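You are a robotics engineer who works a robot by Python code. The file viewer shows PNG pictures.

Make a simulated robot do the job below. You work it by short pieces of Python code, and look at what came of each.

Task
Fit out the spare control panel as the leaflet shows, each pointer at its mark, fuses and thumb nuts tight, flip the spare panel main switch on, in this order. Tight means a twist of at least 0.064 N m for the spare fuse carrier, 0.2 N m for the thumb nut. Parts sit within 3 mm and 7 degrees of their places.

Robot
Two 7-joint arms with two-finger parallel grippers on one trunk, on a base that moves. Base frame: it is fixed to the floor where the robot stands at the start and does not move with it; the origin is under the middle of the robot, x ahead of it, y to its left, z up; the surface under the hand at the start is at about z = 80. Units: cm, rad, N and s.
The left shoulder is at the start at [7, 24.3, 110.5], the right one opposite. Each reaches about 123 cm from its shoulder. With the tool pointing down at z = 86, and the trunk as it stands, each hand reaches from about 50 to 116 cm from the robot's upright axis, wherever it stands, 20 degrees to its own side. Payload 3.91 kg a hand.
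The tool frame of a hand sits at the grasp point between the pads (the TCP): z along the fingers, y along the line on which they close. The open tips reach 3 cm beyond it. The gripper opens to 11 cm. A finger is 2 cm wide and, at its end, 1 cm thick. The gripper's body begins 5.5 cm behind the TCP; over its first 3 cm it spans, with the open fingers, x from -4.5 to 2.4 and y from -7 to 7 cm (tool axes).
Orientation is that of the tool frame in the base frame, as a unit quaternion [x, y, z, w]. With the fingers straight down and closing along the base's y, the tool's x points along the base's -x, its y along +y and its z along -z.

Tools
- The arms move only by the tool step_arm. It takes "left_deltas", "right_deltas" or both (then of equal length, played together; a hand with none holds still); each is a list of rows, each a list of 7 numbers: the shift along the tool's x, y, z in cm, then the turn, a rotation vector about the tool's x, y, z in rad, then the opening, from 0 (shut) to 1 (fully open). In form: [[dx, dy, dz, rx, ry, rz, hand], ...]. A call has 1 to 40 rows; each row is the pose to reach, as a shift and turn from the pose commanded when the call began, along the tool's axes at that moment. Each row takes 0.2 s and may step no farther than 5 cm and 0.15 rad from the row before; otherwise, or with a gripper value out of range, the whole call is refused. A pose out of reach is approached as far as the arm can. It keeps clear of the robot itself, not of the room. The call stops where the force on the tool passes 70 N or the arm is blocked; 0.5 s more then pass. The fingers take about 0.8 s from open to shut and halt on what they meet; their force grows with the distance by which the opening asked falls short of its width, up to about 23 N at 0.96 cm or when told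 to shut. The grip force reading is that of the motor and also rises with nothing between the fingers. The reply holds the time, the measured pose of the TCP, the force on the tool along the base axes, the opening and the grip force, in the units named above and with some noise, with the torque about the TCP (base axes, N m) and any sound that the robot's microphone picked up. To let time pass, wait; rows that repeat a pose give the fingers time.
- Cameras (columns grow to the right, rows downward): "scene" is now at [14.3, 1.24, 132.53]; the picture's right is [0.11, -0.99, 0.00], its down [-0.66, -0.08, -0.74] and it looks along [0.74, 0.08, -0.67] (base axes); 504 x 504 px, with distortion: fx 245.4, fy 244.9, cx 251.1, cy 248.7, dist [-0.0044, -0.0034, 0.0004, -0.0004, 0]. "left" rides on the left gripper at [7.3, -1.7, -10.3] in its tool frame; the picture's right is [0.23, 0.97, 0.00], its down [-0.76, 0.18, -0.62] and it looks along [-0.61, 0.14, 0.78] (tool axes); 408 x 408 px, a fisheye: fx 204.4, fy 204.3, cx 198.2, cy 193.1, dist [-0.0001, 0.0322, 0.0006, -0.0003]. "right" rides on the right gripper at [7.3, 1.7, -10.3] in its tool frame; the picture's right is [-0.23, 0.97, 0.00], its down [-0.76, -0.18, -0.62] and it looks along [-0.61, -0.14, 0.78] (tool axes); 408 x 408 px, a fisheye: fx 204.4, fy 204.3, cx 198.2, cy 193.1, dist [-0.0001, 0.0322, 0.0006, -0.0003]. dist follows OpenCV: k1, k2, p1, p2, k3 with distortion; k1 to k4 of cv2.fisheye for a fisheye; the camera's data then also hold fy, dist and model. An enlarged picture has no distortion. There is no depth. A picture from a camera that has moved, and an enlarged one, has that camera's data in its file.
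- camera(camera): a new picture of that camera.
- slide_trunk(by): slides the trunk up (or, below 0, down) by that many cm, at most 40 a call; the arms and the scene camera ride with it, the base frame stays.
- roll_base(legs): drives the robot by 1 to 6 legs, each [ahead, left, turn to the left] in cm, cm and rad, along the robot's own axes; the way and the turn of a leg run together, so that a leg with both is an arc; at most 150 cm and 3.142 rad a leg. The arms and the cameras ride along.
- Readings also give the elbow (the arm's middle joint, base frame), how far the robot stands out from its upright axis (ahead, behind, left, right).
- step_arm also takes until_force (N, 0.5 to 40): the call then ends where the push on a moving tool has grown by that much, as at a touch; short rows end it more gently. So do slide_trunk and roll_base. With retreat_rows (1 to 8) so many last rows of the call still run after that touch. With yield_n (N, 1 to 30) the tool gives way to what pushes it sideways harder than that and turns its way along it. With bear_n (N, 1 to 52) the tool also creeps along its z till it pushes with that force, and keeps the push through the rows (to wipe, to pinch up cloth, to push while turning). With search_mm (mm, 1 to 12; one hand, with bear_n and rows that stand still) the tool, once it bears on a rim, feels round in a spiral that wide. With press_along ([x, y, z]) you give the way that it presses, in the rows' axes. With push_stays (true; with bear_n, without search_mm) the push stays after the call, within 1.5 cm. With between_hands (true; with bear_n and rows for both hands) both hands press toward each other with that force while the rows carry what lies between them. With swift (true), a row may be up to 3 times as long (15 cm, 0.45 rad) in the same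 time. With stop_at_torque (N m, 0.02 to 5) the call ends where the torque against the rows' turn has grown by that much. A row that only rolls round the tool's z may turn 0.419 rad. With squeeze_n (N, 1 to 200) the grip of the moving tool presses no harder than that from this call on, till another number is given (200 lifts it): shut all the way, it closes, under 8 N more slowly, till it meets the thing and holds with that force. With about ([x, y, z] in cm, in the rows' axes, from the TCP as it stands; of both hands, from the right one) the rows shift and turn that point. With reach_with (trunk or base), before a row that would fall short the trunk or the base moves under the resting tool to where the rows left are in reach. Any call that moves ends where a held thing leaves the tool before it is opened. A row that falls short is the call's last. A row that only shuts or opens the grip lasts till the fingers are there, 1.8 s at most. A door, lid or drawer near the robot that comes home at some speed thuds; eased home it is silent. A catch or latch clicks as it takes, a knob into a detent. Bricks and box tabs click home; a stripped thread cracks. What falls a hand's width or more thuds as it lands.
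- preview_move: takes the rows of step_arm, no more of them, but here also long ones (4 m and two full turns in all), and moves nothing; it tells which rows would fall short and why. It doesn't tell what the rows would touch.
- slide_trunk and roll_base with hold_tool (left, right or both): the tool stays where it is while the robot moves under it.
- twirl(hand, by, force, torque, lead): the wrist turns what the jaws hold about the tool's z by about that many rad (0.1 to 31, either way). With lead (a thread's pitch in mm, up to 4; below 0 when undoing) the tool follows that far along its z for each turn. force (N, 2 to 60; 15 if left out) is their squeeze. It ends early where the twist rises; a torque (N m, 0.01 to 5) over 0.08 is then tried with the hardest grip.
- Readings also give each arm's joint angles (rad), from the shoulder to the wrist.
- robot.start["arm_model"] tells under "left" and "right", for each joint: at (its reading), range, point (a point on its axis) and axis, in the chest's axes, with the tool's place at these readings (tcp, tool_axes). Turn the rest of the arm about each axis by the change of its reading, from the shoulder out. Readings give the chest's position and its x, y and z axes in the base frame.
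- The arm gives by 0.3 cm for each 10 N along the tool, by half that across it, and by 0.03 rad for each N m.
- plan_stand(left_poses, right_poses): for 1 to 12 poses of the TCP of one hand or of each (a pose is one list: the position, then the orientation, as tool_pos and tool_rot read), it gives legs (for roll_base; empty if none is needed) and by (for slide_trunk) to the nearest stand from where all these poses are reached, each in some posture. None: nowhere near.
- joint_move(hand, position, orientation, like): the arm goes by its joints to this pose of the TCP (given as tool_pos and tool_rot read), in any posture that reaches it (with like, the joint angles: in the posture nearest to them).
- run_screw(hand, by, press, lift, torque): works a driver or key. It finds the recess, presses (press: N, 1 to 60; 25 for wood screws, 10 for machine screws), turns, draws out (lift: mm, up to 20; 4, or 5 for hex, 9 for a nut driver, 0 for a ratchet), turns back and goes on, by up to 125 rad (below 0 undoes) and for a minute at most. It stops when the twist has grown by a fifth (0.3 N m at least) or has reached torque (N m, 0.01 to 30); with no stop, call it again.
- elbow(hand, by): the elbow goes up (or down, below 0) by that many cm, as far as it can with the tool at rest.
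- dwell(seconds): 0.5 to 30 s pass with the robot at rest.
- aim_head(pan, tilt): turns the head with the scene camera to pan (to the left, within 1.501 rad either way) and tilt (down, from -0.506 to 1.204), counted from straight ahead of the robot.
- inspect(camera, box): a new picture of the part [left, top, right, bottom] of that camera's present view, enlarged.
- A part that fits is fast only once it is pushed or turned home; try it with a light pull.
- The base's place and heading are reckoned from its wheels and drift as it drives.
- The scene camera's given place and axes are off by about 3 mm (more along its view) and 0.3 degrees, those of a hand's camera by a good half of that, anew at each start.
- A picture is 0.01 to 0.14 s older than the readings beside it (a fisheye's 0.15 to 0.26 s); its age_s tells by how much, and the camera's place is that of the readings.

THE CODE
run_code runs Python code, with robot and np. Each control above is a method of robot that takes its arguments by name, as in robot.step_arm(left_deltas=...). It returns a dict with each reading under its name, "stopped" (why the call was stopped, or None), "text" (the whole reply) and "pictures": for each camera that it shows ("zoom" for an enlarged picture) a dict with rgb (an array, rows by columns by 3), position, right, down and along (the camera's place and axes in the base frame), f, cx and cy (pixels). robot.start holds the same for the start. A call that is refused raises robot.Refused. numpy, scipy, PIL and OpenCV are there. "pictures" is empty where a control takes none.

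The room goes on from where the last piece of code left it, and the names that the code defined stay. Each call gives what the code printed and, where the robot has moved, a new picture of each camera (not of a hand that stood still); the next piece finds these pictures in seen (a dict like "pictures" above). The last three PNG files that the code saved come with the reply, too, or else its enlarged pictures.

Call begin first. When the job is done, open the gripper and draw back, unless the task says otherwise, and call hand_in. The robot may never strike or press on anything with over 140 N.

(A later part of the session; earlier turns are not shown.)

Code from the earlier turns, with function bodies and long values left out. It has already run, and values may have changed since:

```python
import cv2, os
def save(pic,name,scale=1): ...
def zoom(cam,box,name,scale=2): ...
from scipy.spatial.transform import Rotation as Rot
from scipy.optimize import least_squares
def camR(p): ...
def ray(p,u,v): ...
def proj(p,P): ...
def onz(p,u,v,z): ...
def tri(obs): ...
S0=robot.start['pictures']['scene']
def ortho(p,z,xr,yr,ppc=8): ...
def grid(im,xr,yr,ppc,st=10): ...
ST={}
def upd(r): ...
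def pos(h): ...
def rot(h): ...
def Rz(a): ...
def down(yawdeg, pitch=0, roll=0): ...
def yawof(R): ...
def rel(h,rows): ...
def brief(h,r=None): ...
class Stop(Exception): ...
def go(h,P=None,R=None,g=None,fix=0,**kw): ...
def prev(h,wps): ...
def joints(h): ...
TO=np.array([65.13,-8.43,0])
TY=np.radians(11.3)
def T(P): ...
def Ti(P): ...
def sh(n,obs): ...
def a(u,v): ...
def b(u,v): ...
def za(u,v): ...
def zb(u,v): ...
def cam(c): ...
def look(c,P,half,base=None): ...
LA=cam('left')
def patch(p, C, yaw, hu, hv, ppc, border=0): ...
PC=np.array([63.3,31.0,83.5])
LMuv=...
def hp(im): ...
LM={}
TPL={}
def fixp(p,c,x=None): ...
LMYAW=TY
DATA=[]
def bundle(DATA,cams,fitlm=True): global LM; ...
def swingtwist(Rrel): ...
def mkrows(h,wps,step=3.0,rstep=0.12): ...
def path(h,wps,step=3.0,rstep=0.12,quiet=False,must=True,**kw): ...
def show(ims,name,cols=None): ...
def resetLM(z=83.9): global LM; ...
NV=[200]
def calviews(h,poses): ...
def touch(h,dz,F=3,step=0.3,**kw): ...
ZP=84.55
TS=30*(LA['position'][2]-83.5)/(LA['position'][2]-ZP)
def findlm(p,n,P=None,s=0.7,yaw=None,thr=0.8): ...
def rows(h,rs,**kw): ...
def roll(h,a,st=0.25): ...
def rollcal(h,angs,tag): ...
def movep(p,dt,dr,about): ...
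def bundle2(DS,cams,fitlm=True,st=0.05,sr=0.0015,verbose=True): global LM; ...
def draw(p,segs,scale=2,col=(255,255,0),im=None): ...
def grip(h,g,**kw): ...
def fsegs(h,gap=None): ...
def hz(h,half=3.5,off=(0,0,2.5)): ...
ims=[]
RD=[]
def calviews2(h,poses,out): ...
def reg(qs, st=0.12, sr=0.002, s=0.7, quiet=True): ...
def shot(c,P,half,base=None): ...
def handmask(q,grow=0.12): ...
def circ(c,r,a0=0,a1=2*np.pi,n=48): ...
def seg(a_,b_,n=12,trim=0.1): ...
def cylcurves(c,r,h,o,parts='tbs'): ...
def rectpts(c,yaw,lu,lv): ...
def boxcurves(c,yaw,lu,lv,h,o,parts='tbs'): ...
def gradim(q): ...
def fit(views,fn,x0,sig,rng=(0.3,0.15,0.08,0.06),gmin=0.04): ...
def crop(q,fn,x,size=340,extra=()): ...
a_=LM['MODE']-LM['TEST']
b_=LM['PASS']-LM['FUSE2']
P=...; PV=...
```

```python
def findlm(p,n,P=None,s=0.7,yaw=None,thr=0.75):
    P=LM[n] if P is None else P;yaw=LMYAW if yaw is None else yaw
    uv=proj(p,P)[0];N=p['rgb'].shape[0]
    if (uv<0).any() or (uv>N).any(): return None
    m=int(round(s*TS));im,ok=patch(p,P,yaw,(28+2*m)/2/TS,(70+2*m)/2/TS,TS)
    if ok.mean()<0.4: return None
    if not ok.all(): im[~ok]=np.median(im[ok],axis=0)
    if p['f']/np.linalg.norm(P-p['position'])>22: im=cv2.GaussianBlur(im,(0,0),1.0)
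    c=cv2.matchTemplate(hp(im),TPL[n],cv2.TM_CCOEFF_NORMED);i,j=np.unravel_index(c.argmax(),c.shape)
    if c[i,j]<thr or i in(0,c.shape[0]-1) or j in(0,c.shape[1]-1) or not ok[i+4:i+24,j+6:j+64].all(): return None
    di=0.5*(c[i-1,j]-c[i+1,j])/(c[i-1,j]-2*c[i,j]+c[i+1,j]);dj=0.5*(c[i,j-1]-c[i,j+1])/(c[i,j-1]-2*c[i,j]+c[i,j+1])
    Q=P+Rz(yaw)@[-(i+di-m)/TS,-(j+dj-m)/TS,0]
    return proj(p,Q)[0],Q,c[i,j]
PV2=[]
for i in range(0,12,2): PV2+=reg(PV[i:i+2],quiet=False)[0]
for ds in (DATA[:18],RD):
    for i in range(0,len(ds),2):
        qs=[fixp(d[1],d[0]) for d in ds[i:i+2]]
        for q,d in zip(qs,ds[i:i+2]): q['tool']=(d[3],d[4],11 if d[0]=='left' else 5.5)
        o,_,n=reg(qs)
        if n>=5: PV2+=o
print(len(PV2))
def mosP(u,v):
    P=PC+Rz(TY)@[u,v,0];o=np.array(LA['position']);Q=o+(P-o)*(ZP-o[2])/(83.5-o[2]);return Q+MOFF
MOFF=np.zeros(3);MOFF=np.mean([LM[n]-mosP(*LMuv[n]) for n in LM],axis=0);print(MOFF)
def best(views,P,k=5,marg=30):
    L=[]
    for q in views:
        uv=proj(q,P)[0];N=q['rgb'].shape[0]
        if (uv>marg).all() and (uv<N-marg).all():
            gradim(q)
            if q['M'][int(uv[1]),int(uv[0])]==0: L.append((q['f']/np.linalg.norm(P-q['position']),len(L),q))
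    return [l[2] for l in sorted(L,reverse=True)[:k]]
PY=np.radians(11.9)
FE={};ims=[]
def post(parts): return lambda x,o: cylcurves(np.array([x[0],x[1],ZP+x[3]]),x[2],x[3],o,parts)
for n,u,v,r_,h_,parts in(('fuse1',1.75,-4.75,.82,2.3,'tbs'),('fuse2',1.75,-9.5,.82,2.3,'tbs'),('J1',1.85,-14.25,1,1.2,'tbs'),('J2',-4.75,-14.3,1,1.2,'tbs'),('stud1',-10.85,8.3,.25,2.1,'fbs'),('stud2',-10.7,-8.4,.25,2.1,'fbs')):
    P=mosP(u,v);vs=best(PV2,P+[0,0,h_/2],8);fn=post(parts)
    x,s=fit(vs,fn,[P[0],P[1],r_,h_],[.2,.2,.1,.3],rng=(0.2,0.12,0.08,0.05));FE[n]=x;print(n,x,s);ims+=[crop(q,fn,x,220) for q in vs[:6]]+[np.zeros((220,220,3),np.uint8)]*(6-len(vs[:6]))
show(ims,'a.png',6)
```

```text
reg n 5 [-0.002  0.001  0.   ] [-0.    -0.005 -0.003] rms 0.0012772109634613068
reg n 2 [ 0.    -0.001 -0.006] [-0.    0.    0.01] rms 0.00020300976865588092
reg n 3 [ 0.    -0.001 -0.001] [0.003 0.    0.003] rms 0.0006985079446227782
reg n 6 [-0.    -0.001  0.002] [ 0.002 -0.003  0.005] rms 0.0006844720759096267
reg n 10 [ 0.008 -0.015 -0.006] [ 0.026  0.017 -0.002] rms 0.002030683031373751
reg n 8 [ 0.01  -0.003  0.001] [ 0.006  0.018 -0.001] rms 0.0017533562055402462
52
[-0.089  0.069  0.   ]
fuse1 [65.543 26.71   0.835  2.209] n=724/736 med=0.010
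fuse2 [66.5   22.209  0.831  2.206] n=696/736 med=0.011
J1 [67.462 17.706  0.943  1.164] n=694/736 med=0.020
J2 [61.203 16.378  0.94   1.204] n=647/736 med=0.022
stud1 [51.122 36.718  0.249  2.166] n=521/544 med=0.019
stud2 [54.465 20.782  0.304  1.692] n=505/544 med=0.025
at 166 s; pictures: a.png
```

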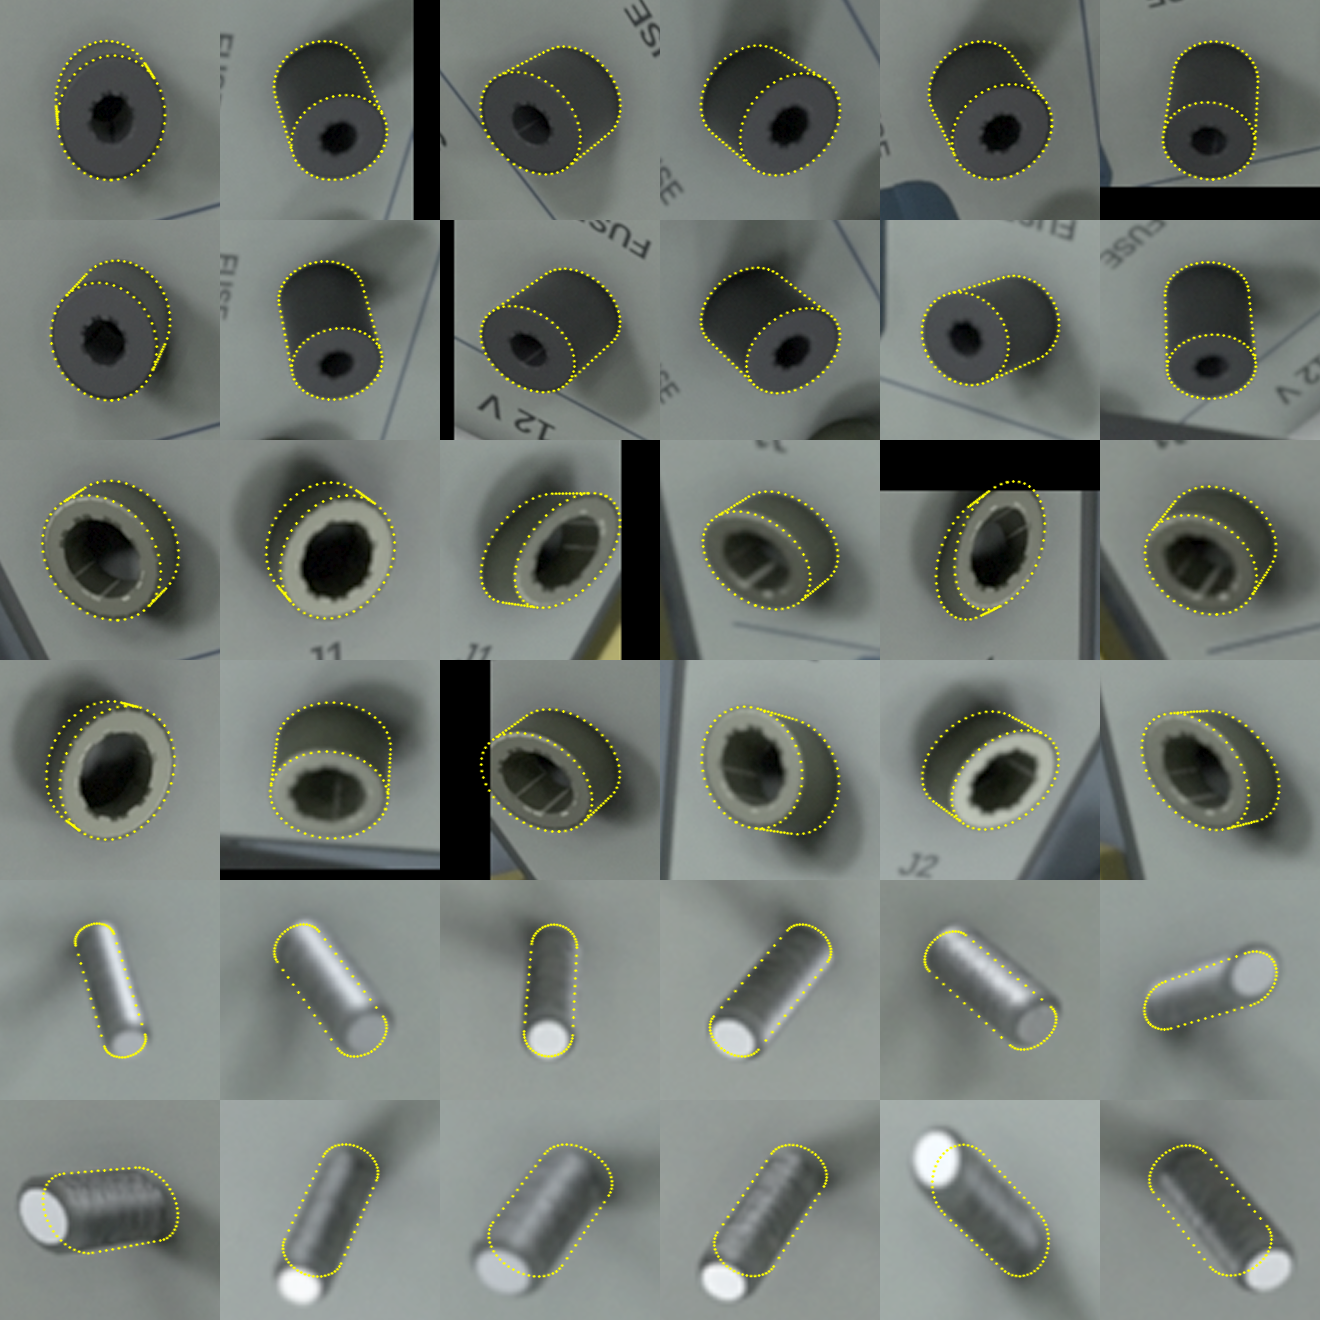

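```python
def cham(x,o):
    c=np.array([x[0],x[1],ZP+x[3]]);return [circ(c,x[4],n=24)]+cylcurves(c-[0,0,x[5]],x[2],x[3]-x[5],o,'bs')
ims=[]
def row(vs,fn,x,sz=200): return [crop(q,fn,x,sz) for q in vs[:4]]+[np.zeros((sz,sz,3),np.uint8)]*(4-len(vs[:4]))
for n,u,v,r_,h_,rt,ch in(('stud1',-10.85,8.3,.3,2.2,.24,.06),('stud2',-10.7,-8.4,.3,2.2,.24,.06),('mode',-5.05,12.45,.3,1.4,.2,.15),('flow',-4.95,6.5,.3,1.4,.2,.15),('level',-4.9,.55,.3,1.4,.2,.15),('pass',1.55,13.4,.65,1.2,.45,.2),('fail',1.6,9.3,.65,1.2,.45,.2),('link',1.65,5.15,.65,1.2,.45,.2),('power',1.7,1.05,.65,1.2,.45,.2)):
    P=mosP(u,v);vs=best(PV2,P+[0,0,h_/2],8)
    x,s=fit(vs,cham,[P[0],P[1],r_,h_,rt,ch],[.2,.2,.02,.2,.02,0],rng=(0.15,0.1,0.06,0.04));FE[n]=x;print(n,x,s);ims+=row(vs,cham,x)
show(ims,'a.png',8);ims=[]
def ring(x,o):
    c=np.array([x[0],x[1],ZP+x[3]]);return cylcurves(c,x[2],x[3],o,'tb')+[circ(c,x[4])]
P=mosP(7.5,.55);vs=best(PV2,P,6,60);x,s=fit(vs,ring,[P[0],P[1],2.85,.9,2.45],[.2,.2,.1,.2,.1],rng=(0.2,0.12,0.08,0.05));FE['ring']=x;print('ring',x,s);ims+=row(vs,ring,x,330)
def frame(x,o):
    c=np.array([x[0],x[1],ZP+x[5]]);return boxcurves(c,x[2],x[3],x[4],x[5],o,'tbs')+(boxcurves(c,x[2],x[3]-2*x[6],x[4]-2*x[6],x[5],o,'t') if x[6] else [])
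for n,u,v,lu,lv,h_,w in(('disp',7.75,10.25,4.0,8.6,.8,.3),('s5',7.9,-5.7,3.5,2.9,1.1,.3),('s12',7.95,-9.8,3.5,2.9,1.1,.3),('s28',8,-13.9,3.5,2.9,1.1,.3),('main',-4.85,-4.85,3.1,1.5,.7,0),('test',-4.8,-9.6,3.1,1.5,.7,0)):
    P=mosP(u,v);vs=best(PV2,P,6,50);x,s=fit(vs,frame,[P[0],P[1],PY,lu,lv,h_,w],[.2,.2,.01,.2,.2,.2,.05*(w>0)],rng=(0.2,0.12,0.08,0.05));FE[n]=x;print(n,x,np.degrees(x[2]),s);ims+=row(vs,frame,x,330)[:2]
show(ims,'b.png',4)
```

```text
stud1 [51.085 36.722  0.275  2.233  0.188  0.06 ] n=526/544 med=0.014
stud2 [54.464 20.782  0.301  2.079  0.315  0.06 ] n=522/544 med=0.024
mode [55.806 41.822  0.299  1.251  0.225  0.15 ] n=507/544 med=0.011
flow [57.002 36.146  0.304  1.286  0.217  0.15 ] n=514/544 med=0.011
level [58.203 30.47   0.303  1.303  0.214  0.15 ] n=531/544 med=0.014
pass [61.972 43.9    0.663  1.204  0.378  0.2  ] n=483/544 med=0.031
fail [62.713 40.009  0.577  1.218  0.427  0.2  ] n=515/544 med=0.015
link [63.555 36.104  0.585  1.305  0.411  0.2  ] n=512/544 med=0.018
power [64.379 32.188  0.582  1.229  0.428  0.2  ] n=507/544 med=0.016
ring [70.065 32.88   2.843  0.868  2.419] n=548/600 med=0.010
disp [68.315 42.011  0.211  4.034  8.41   0.852  0.272] 12.067238018437443 n=227/228 med=0.009
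s5 [71.518 26.953  0.209  3.439  2.843  1.062  0.306] 11.96964291423506 n=539/540 med=0.017
s12 [72.349 23.032  0.207  3.428  2.842  1.032  0.295] 11.84651566937952 n=383/384 med=0.016
s28 [73.185 19.112  0.211  3.431  2.843  1.03   0.289] 12.090706347240602 n=420/420 med=0.016
main [59.285 25.388  0.209  3.144  1.54   0.83   0.   ] 11.973869520574658 n=525/540 med=0.014
test [60.234 20.888  0.213  3.139  1.526  0.81   0.   ] 12.210542228211466 n=524/540 med=0.013
at 166 s; pictures: a.png, b.png
```

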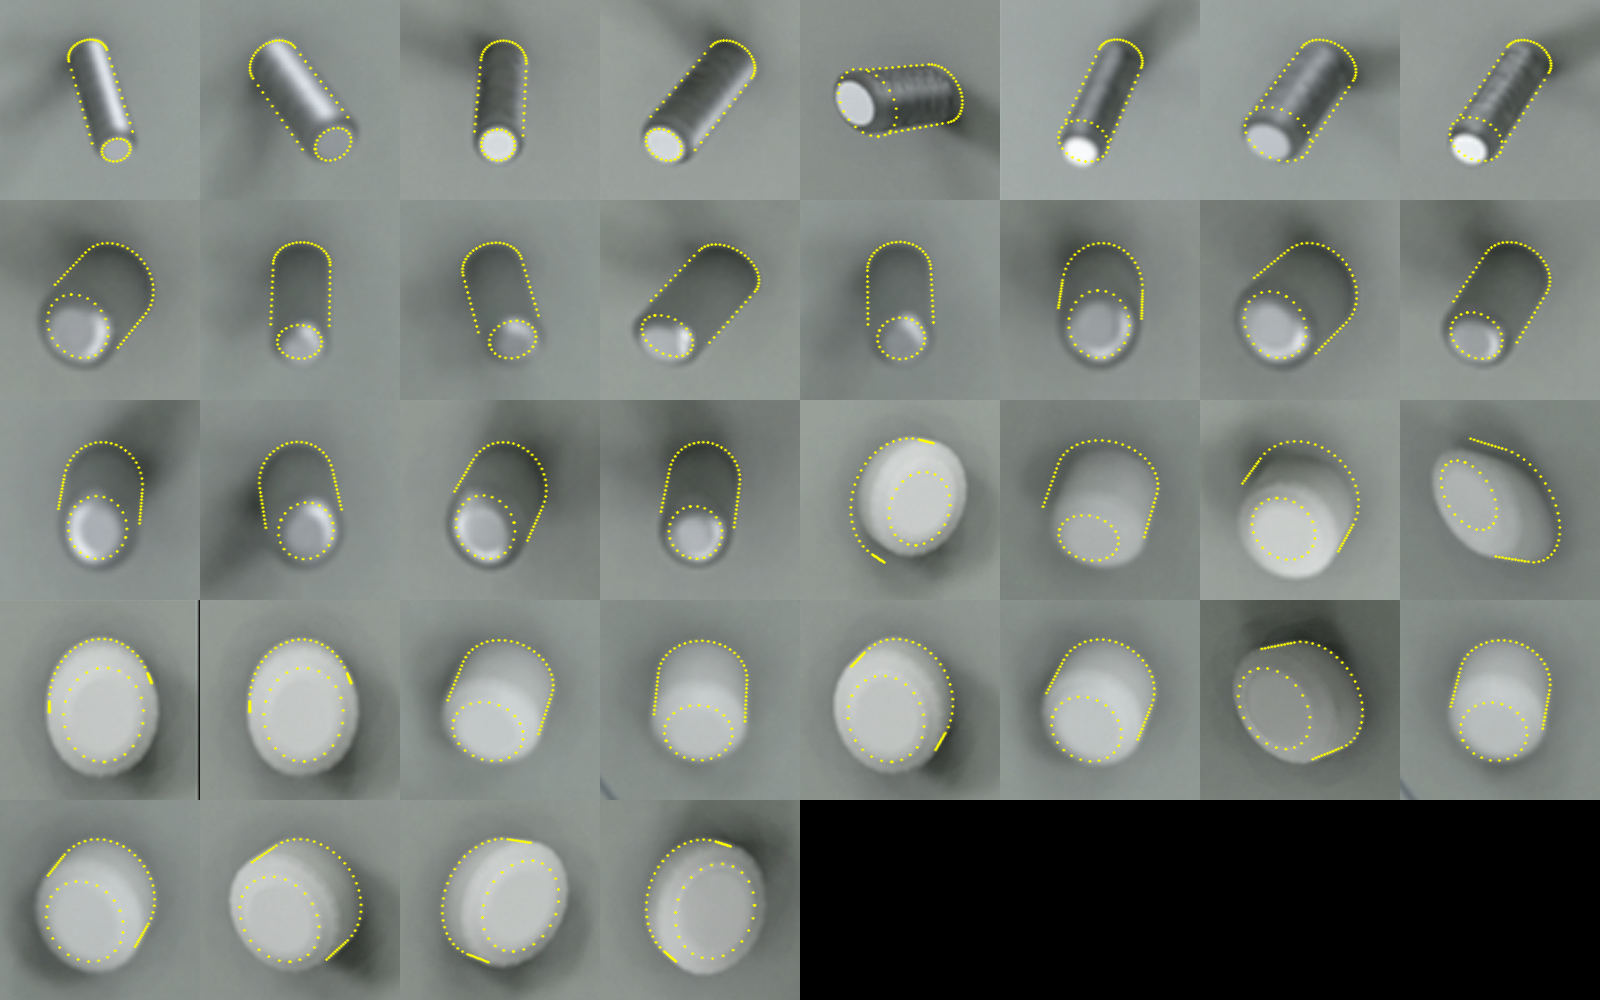

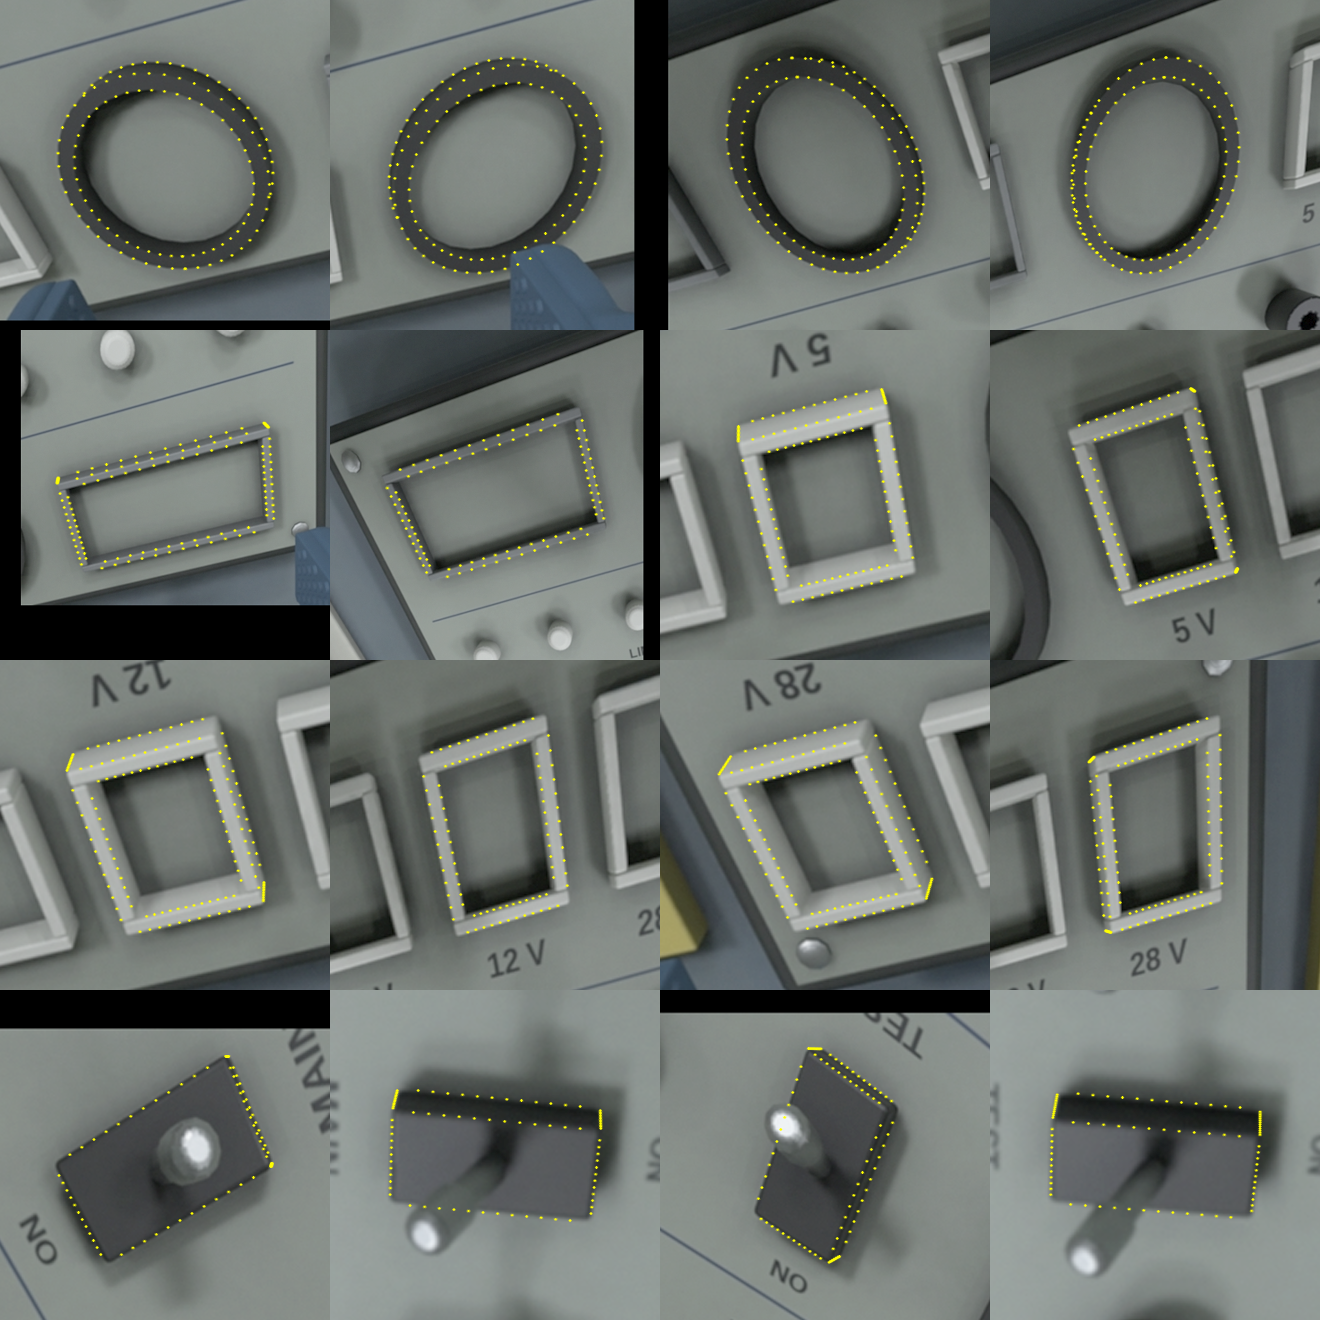

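```python
PY=np.radians(11.98);PO=np.array([*FE['level'][:2],ZP])
def Pn(P): return Rz(-PY)@(np.array(P,float)-PO)
def Pw(u,v,z=0): return Rz(PY)@np.array([u,v,z],float)+PO
for n,x in FE.items(): print(n,Pn([x[0],x[1],ZP])[:2])
LMP={n:Pn(P) for n,P in LM.items()};LMDY=TY-PY
go('right',pos('right')+[0,0,12],None,0.35,quiet=True)
go('right',[64,0,122],down(-90),quiet=True);joints('right')
upd(robot.aim_head(pan=0,tilt=0.1));upd(robot.dwell(seconds=0.5))
def plane(q,O,e1,e2,r1,r2,ppc):
    a1=np.arange(r1[1],r1[0],-1/ppc);a2=np.arange(r2[1],r2[0],-1/ppc);B,A=np.meshgrid(a2,a1)
    uv=proj(q,O+A.ravel()[:,None]*e1+B.ravel()[:,None]*e2).astype(np.float32)
    return cv2.remap(q['rgb'],uv[:,0].reshape(A.shape),uv[:,1].reshape(A.shape),cv2.INTER_CUBIC)
q=shot('scene',pos('right')+[0,0,11],18);R=rot('right')
im=plane(q,pos('right'),-R[:,2],R[:,0],(-5,30),(-16,16),28);im=(255*(im/255.)**0.6).astype(np.uint8);save(grid(im,(-5,30),(-16,16),28,2),'a.png')
```

```text
fuse1 [ 6.4   -5.202]
fuse2 [ 6.402 -9.804]
J1 [  6.409 -14.408]
J2 [  0.01  -14.408]
stud1 [-5.664  7.593]
stud2 [-5.668 -8.701]
mode [ 0.012 11.601]
flow [0.004 5.802]
level [0. 0.]
pass [ 6.475 12.355]
fail [6.393 8.395]
link [6.405 4.4  ]
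power [6.398 0.398]
ring [12.104 -0.106]
disp [12.288  9.19 ]
s5 [12.295 -6.204]
s12 [ 12.294 -10.213]
s28 [ 12.298 -14.221]
main [ 0.004 -5.196]
test [-0.001 -9.795]
right [1.745, 0.546, -1.414, 1.99, -1.342, 1.728, -0.098] elbow [53.97, -49.44, 131.95] chest [0.65, 0.36, 123.51] base [0.19, 0.35, 0.004]
at 173 s; pictures: scene, right, a.png
```

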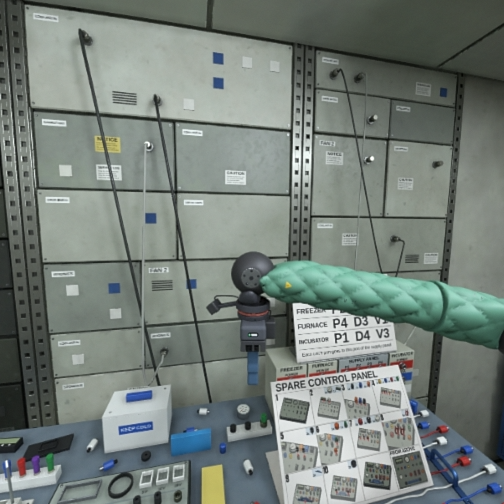

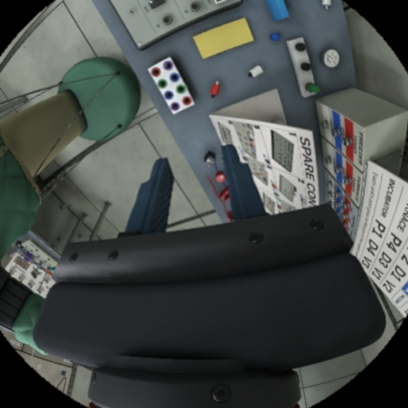

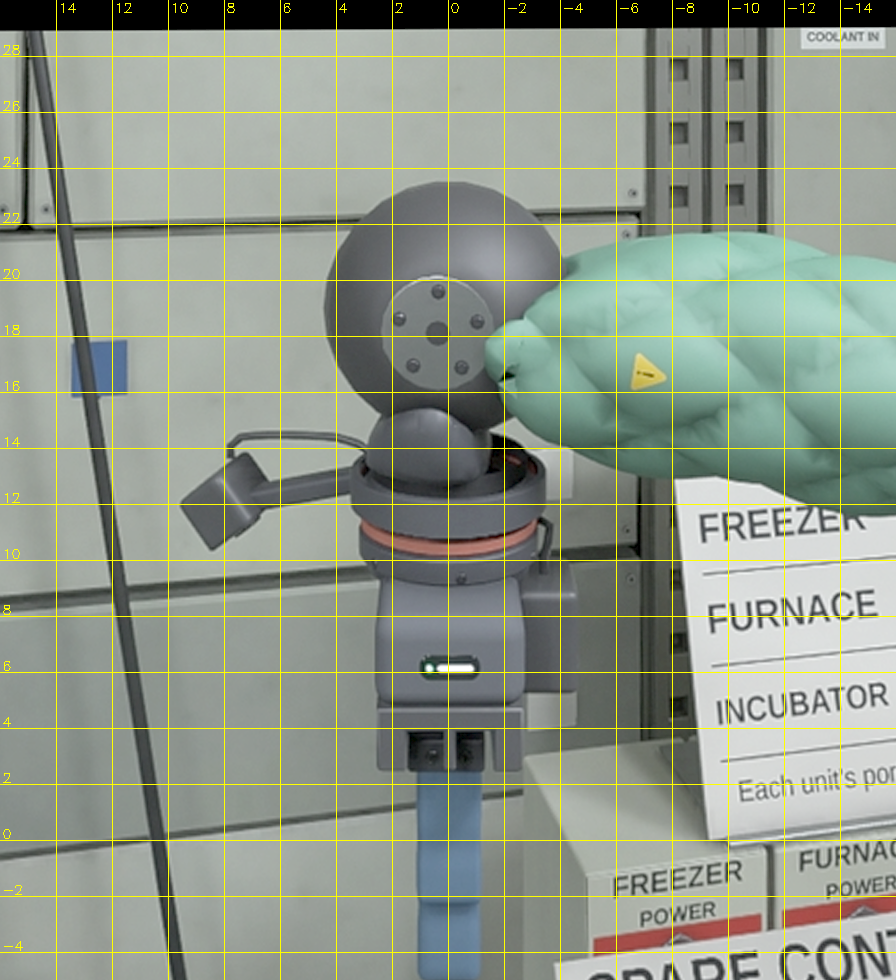

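```python
SEAT={'fuse1':(6.4,-5.2),'fuse2':(6.4,-9.8),'J1':(6.4,-14.405),'J2':(0.005,-14.405),'stud1':(-5.665,7.595),'stud2':(-5.665,-8.70),'mode':(0.005,11.6),'flow':(0.005,5.8),'level':(0,0),'pass':(6.4,12.4),'fail':(6.4,8.4),'link':(6.4,4.4),'power':(6.4,0.4),'ring':(12.1,-0.105),'disp':(12.295,9.195),'s5':(12.295,-6.205),'s12':(12.295,-10.21),'s28':(12.295,-14.215),'main':(0,-5.2),'test':(0,-9.8)}
AM=robot.start['arm_model']
def fk(h,q,chest=None):
    m=AM[h];R=np.eye(3);t=np.zeros(3);pts=[]
    for i in range(7):
        p=np.array(m['point'][i]);pts.append(R@p+t);Ri=Rot.from_rotvec(np.array(m['axis'][i])/np.linalg.norm(m['axis'][i])*(q[i]-m['at'][i])).as_matrix()
        t=R@(p-Ri@p)+t;R=R@Ri
    C,A=chest or (np.array(ST['chest position']),np.array(ST['chest axes']).T)
    return np.array(pts)@A.T+C,A@(R@np.array(m['tcp'])+t)+C,A@R@np.array(m['tool_axes']).T
for h in('left','right'):
    pts,tp,tR=fk(h,ST[h+'_joint angles']);print(tp-pos(h),Rot.from_matrix(tR.T@rot(h)).magnitude(),pts[3],ST[h+'_elbow'])
# obstacles in the table frame: (name, centre, half sizes, tilt about v)
def slab(n,u0,z0,u1,z1,v0,v1,th): 
    return (n,np.array([(u0+u1)/2,(v0+v1)/2,(z0+z1)/2]),np.array([th/2,(v1-v0)/2,np.hypot(u1-u0,z1-z0)/2]),np.arctan2(u1-u0,z1-z0))
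def abox(n,u0,u1,v0,v1,z0,z1): return (n,np.array([u0+u1,v0+v1,z0+z1])/2,np.array([u1-u0,v1-v0,z1-z0])/2,0)
OBS=[slab('leaflet',0.1,80,15.2,106.3,-42.5,0.5,0.6),slab('sign',31.3,100,39.6,130.5,-56,-14,0.8),abox('rack',29.7,46,-64.6,-5.7,80,100.6),abox('ports',28.2,30,-62,-10,83,96.8),abox('coldbox',25,36,32,51,80,96),abox('wall',48,60,-120,140,0,250)]
def odist(P):
    P=(np.atleast_2d(P)-TO)@Rz(TY);out={}
    for n,c,hs,a_ in OBS:
        Q=(P-c)@Rot.from_rotvec([0,a_,0]).as_matrix();d=np.abs(Q)-hs
        out[n]=np.linalg.norm(np.maximum(d,0),axis=1)+np.minimum(d.max(1),0)
    return out
def handpts(h,gap):
    def bx(x0,x1,y0,y1,z0,z1): return np.array([[x,y,z] for x in np.linspace(x0,x1,max(2,int((x1-x0)/1.5)+1)) for y in np.linspace(y0,y1,max(2,int((y1-y0)/1.5)+1)) for z in np.linspace(z0,z1,max(2,int((z1-z0)/1.5)+1))])
    cy=-1.7 if h=='left' else 1.7
    return {'fing':bx(-1,1,-gap/2-1.8,gap/2+1.8,-5.5,3),'body':bx(-4.5,2.4,-7,7,-11,-5.5),'neck':bx(-3.5,3.5,-3.5,3.5,-15,-11),'cam':bx(3,9.7,cy-1.5,cy+1.5,-14.7,-10.2)}
def clear(h,q=None,tool=None,chest=None,gap=None,show_=True):
    out=[];gap=ST[h+'_finger_gap'] if gap is None else gap
    if q is None and tool is None: q=ST[h+'_joint angles'];tool=(pos(h),rot(h))
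    if q is not None:
        pts,tp,tR=fk(h,q,chest);tool=tool or (tp,tR);t=np.linspace(0,1,25)[:,None]
        for nm,P,r_ in(('fore',pts[5]+(pts[3]-pts[5])*t,np.interp(t[:,0],[0,.1,.3,1],[4.6,4.6,5.3,7])),('upper',pts[3]+(pts[1]-pts[3])*t,8)):
            for n,d in odist(P).items(): out.append((float((d-r_).min()),nm,n))
    for n,d in odist(tool[0]-19*tool[1][:,2]).items(): out.append((float(d.min()-4.7),'wrist',n))
    for nm,P in handpts(h,gap).items():
        for n,d in odist(P@tool[1].T+tool[0]).items(): out.append((float(d.min()),nm,n))
    out.sort()
    if show_: print('clear',h,[(round(d,1),a_,b_) for d,a_,b_ in out[:4]])
    return out[0][0]
print('coldbox',T(onz(*(S0,151,220),80)),T(onz(S0,205,219,80)))
go('right',[55,-35,120],down(0),quiet=True)
go('left',[62,35,112],down(12),0.7,quiet=True);go('left',[88,12,108],down(12));clear('left');joints('left')
upd(robot.aim_head(pan=0.2,tilt=0.7))
```

```text
[-0.671 -0.206  0.033] 0.005823137381333556 [  0.22   78.293 125.319] [0.16, 78.05, 125.53]
[-0.741 -0.144  0.032] 0.006174612163738058 [ 54.309 -48.824 132.062] [54.17, -48.97, 132.23]
coldbox [29.031 49.957 80.   ] [28.052 30.185 80.   ]
l p=[ 87.96  11.95 108.37] yaw=12.2 tilt=0.1 F=[0.2, 0.6, -0.4] T=[0.0, -0.01, 0.0] gap=7.69 gf=0.1 | left joints allow a turn about the tool's z of: [4.014, -1.92]
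clear left [(13.7, 'fing', 'leaflet'), (14.1, 'body', 'leaflet'), (14.3, 'fing', 'coldbox'), (16.4, 'fing', 'rack')]
left [1.445, 0.548, -1.3, 1.508, 1.44, -1.759, 1.145] elbow [54.7, 49.23, 118.19] chest [0.94, -0.01, 123.66] base [0.2, 0.34, 0.004]
at 184 s; pictures: scene, right, left
```

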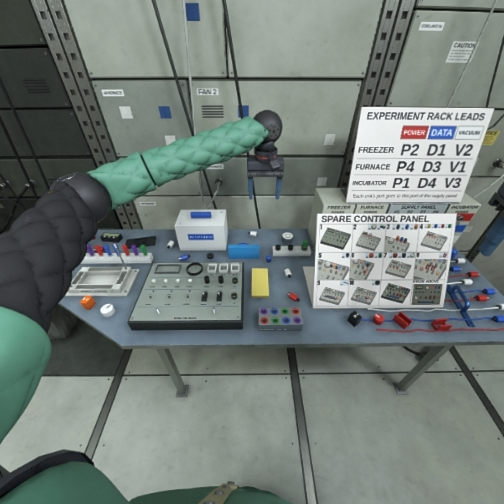

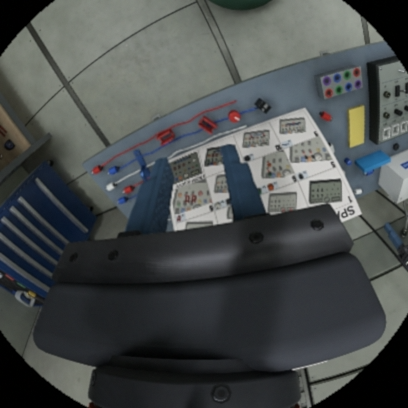

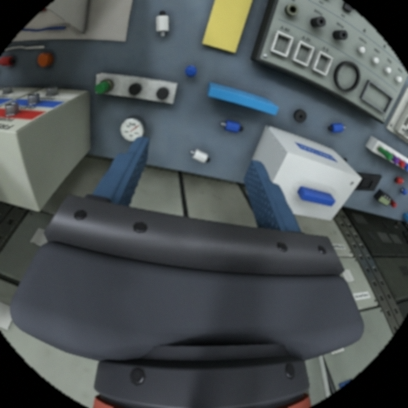

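```python
GV=[]
for P in([90,9,97],[100,6,96]):
    go('left',P,down(12));clear('left');upd(robot.dwell(seconds=0.5));base=fixp(cam('left'),'left')
    GV+=[shot('left',[98.7,3,82],4,base),shot('left',[90.5,2,83],8,base)]
GV.append(shot('scene',[92,4,82],10))
show([cv2.resize(q['rgb'],(560,560),interpolation=cv2.INTER_CUBIC) for q in GV],'a.png',3)
```

```text
l p=[90.37  9.13 96.65] yaw=11.9 tilt=0.0 F=[-0.2, 0.5, -0.3] T=[0.01, 0.01, 0.01] gap=7.69 gf=0.1 | left joints allow a turn about the tool's z of: [4.014, -1.92]
clear left [(9.0, 'cam', 'leaflet'), (11.1, 'body', 'rack'), (11.4, 'body', 'leaflet'), (12.3, 'fing', 'rack')]
l p=[99.68  6.05 96.01] yaw=11.9 tilt=0.2 F=[0.1, 0.0, 0.4] T=[0.03, 0.0, 0.0] gap=7.69 gf=0.0 | left joints allow a turn about the tool's z of: [3.84, -2.094]
clear left [(6.2, 'body', 'rack'), (6.5, 'wrist', 'wall'), (6.7, 'body', 'wall'), (7.3, 'fore', 'wall')]
at 188 s; pictures: scene, left, a.png
```

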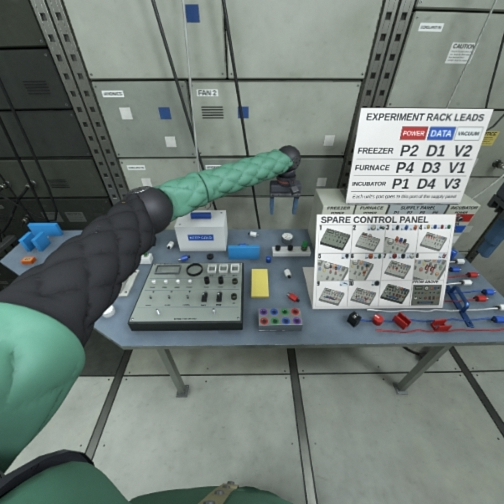

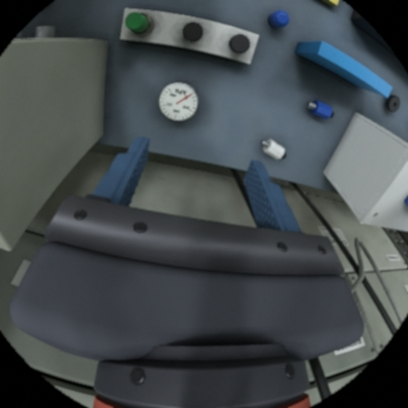

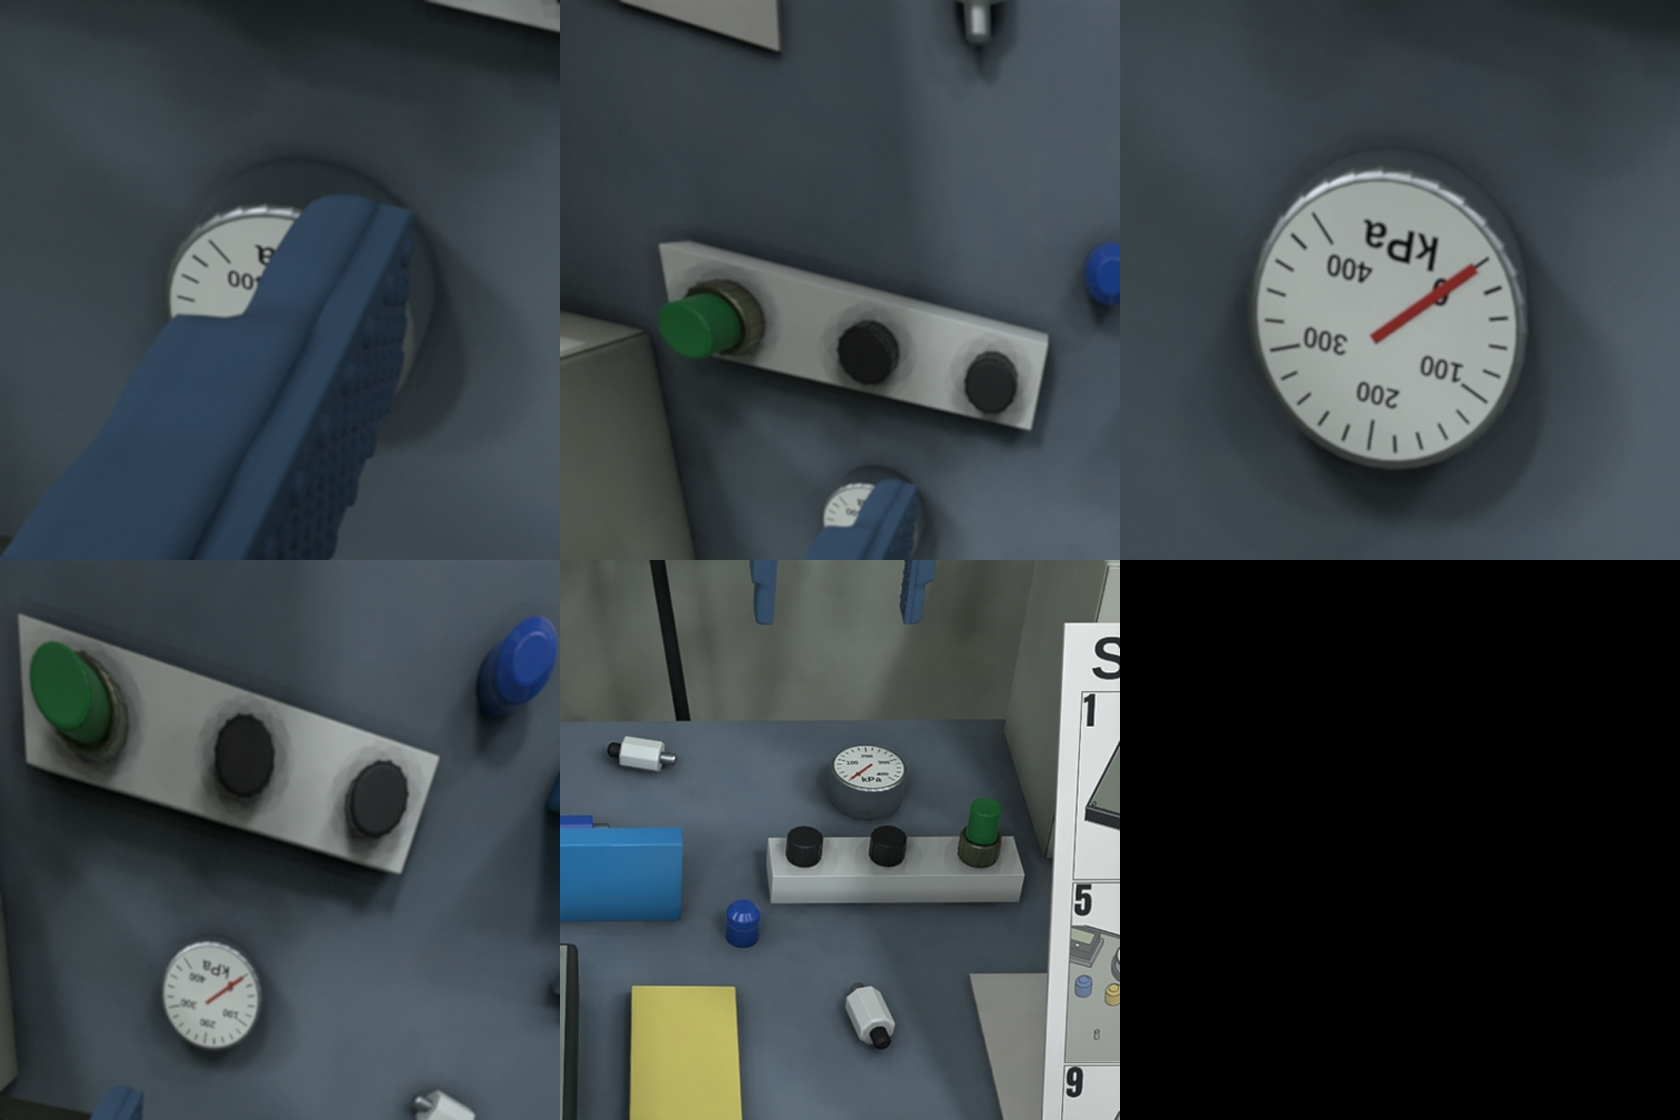

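```python
go('left',[97,10.5,90],down(12),0.0,squeeze_n=200,quiet=True);go('left',[97,10.5,84.5],down(12),quiet=True);clear('left')
r=touch('left',3,3,0.1);ZT=pos('left')[2]-3;print('table',ZT)
go('left',pos('left')+[0,0,6],quiet=True);go('left',[98.5,3.2,92],down(12),0.65);clear('left');upd(robot.dwell(seconds=0.5))
GV2=[shot('left',[98.7,3,82],4),GV[2],GV[4]]
def gauge(x,o):
    c=np.array([x[0],x[1],x[2]]);return [circ(c,x[3])]+cylcurves(c-[0,0,.15],x[4],x[5]-.15,o,'bsf')
P,e=tri([(GV[2],(1388-1120)/560*408,316/560*408),(GV[4],(867-560)/560*504,(766-560)/560*504)]);print(P,e)
xg,s=fit(GV2,gauge,[P[0],P[1],P[2],2.1,2.3,P[2]-ZT],[.3,.3,.3,.1,.1,.1]);print(xg,s)
show([crop(q,gauge,xg,400) for q in GV2]+[patch(GV2[0],xg[:3],PY,2.5,2.5,80)[0]],'a.png',4)
```

```text
clear left [(6.1, 'fore', 'coldbox'), (8.2, 'wrist', 'wall'), (8.3, 'body', 'wall'), (9.0, 'fore', 'wall')]
l p=[96.96 10.44 83.02] yaw=12.3 tilt=0.2 F=[-0.6, 0.3, 1.0] T=[-0.02, 0.0, -0.01] gap=0.00 gf=16.0 STOPPED: stopped in row 17 (left hand): the force on the tool changed by as much as was asked; the commanded pose now lies on the row's line, as far along as the tool got | left joints allow a turn about the tool's z of: [3.84, -2.094] / stopped in row 17 (left hand): the force on the tool changed by as much as was asked; the commanded pose now lies on the row's line, as far along as the tool got
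table 80.02
l p=[98.58  3.09 92.09] yaw=12.2 tilt=0.3 F=[0.1, -0.8, 0.2] T=[0.01, -0.01, -0.01] gap=7.17 gf=0.1 | left joints allow a turn about the tool's z of: [3.84, -2.094]
clear left [(3.4, 'body', 'rack'), (5.0, 'fing', 'rack'), (7.3, 'neck', 'rack'), (7.4, 'cam', 'rack')]
[98.71   2.775 82.761] [0.1, 0.1]
[98.912  2.766 82.637  2.239  2.316  2.661] n=323/348 med=0.026
at 196 s; pictures: scene, left, a.png
```

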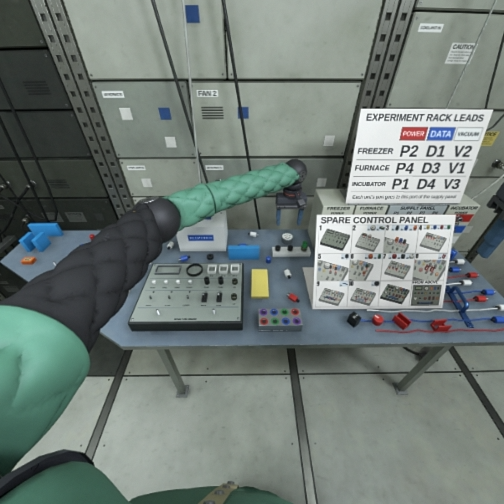

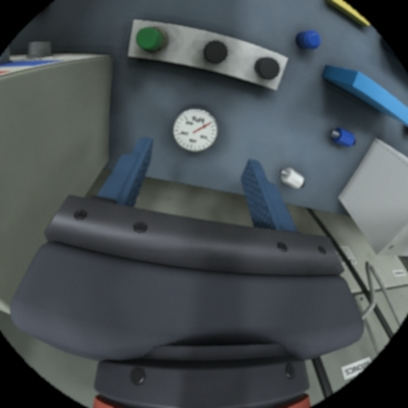

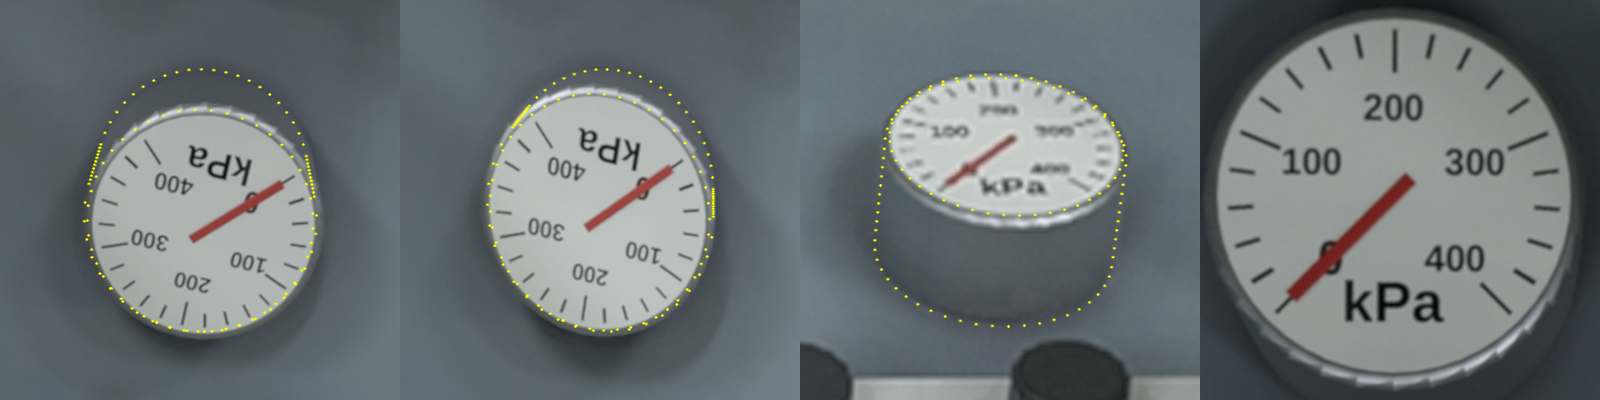

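```python
def brief(h,r=None):
    R=rot(h);s='%s p=%s yaw=%.1f tilt=%.1f F=%s T=%s gap=%.2f gf=%.1f'%(h[0],pos(h),yawof(R),np.degrees(np.arccos(np.clip(-R[2,2],-1,1))),ST[h+'_contact_force'],ST[h+'_wrist_torque'],ST[h+'_finger_gap'],ST[h+'_gripper_force'])
    if r is not None:
        known=('time','left_','right_','trunk travel','robot x','stands out','chest ','head pan','left joints allow','right joints allow')
        ex=[l.replace('; the commanded pose now lies on the row\'s line, as far along as the tool got','') for l in r['text'].split('\n') if l.strip() and not l.startswith(known)]
        if ex: s+=' | '+' / '.join(ex)
    print(s)
def disc(x,o): return [circ(np.array(x[:3]),x[3])]
xg,s=fit(GV2[:1],disc,[98.92,2.8,82.62,2.2],[.3,.3,0,.1],rng=(.12,.06,.04));print(xg,s)
def lower(h,P,R,F=4,step=0.5,**kw):
    rs=mkrows(h,[(P,R,None)],step,0.05)
    while rs:
        ch=rs[:40];rs=rs[40:];r=upd(robot.step_arm(**{h+'_deltas':rel(h,ch)},until_force=F,**kw))
        if r['stopped']: break
    brief(h,r);return r
R=down(np.degrees(PY))
go('left',[xg[0],xg[1],87],R,6.6/11);clear('left')
r=lower('left',[xg[0],xg[1],84.25],R);clear('left')
q=hz('left',4);xg2,s=fit([q],disc,xg,[.3,.3,0,.02],rng=(.15,.06,.04));print(xg2,s,rot('left').T@(xg2[:3]-pos('left')))
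save(draw(q,disc(xg2,0),2),'a.png')
```

```text
[98.961  2.855 82.62   2.212] n=48/48 med=0.003
l p=[98.98  3.09 87.1 ] yaw=12.1 tilt=0.3 F=[0.0, 0.8, -0.4] T=[0.01, 0.02, -0.02] gap=6.57 gf=0.0
clear left [(3.3, 'body', 'rack'), (5.3, 'fing', 'rack'), (6.8, 'neck', 'rack'), (7.1, 'wrist', 'rack')]
l p=[99.    2.81 84.09] yaw=12.1 tilt=0.2 F=[-0.7, -0.4, -0.1] T=[0.01, 0.01, -0.01] gap=6.57 gf=0.1
clear left [(3.1, 'body', 'rack'), (5.0, 'fing', 'rack'), (5.7, 'wrist', 'rack'), (5.9, 'fore', 'rack')]
[98.93   2.84  82.62   2.192] n=48/48 med=0.004 [0.068 0.044 1.47 ]
at 198 s; pictures: scene, left, a.png
```

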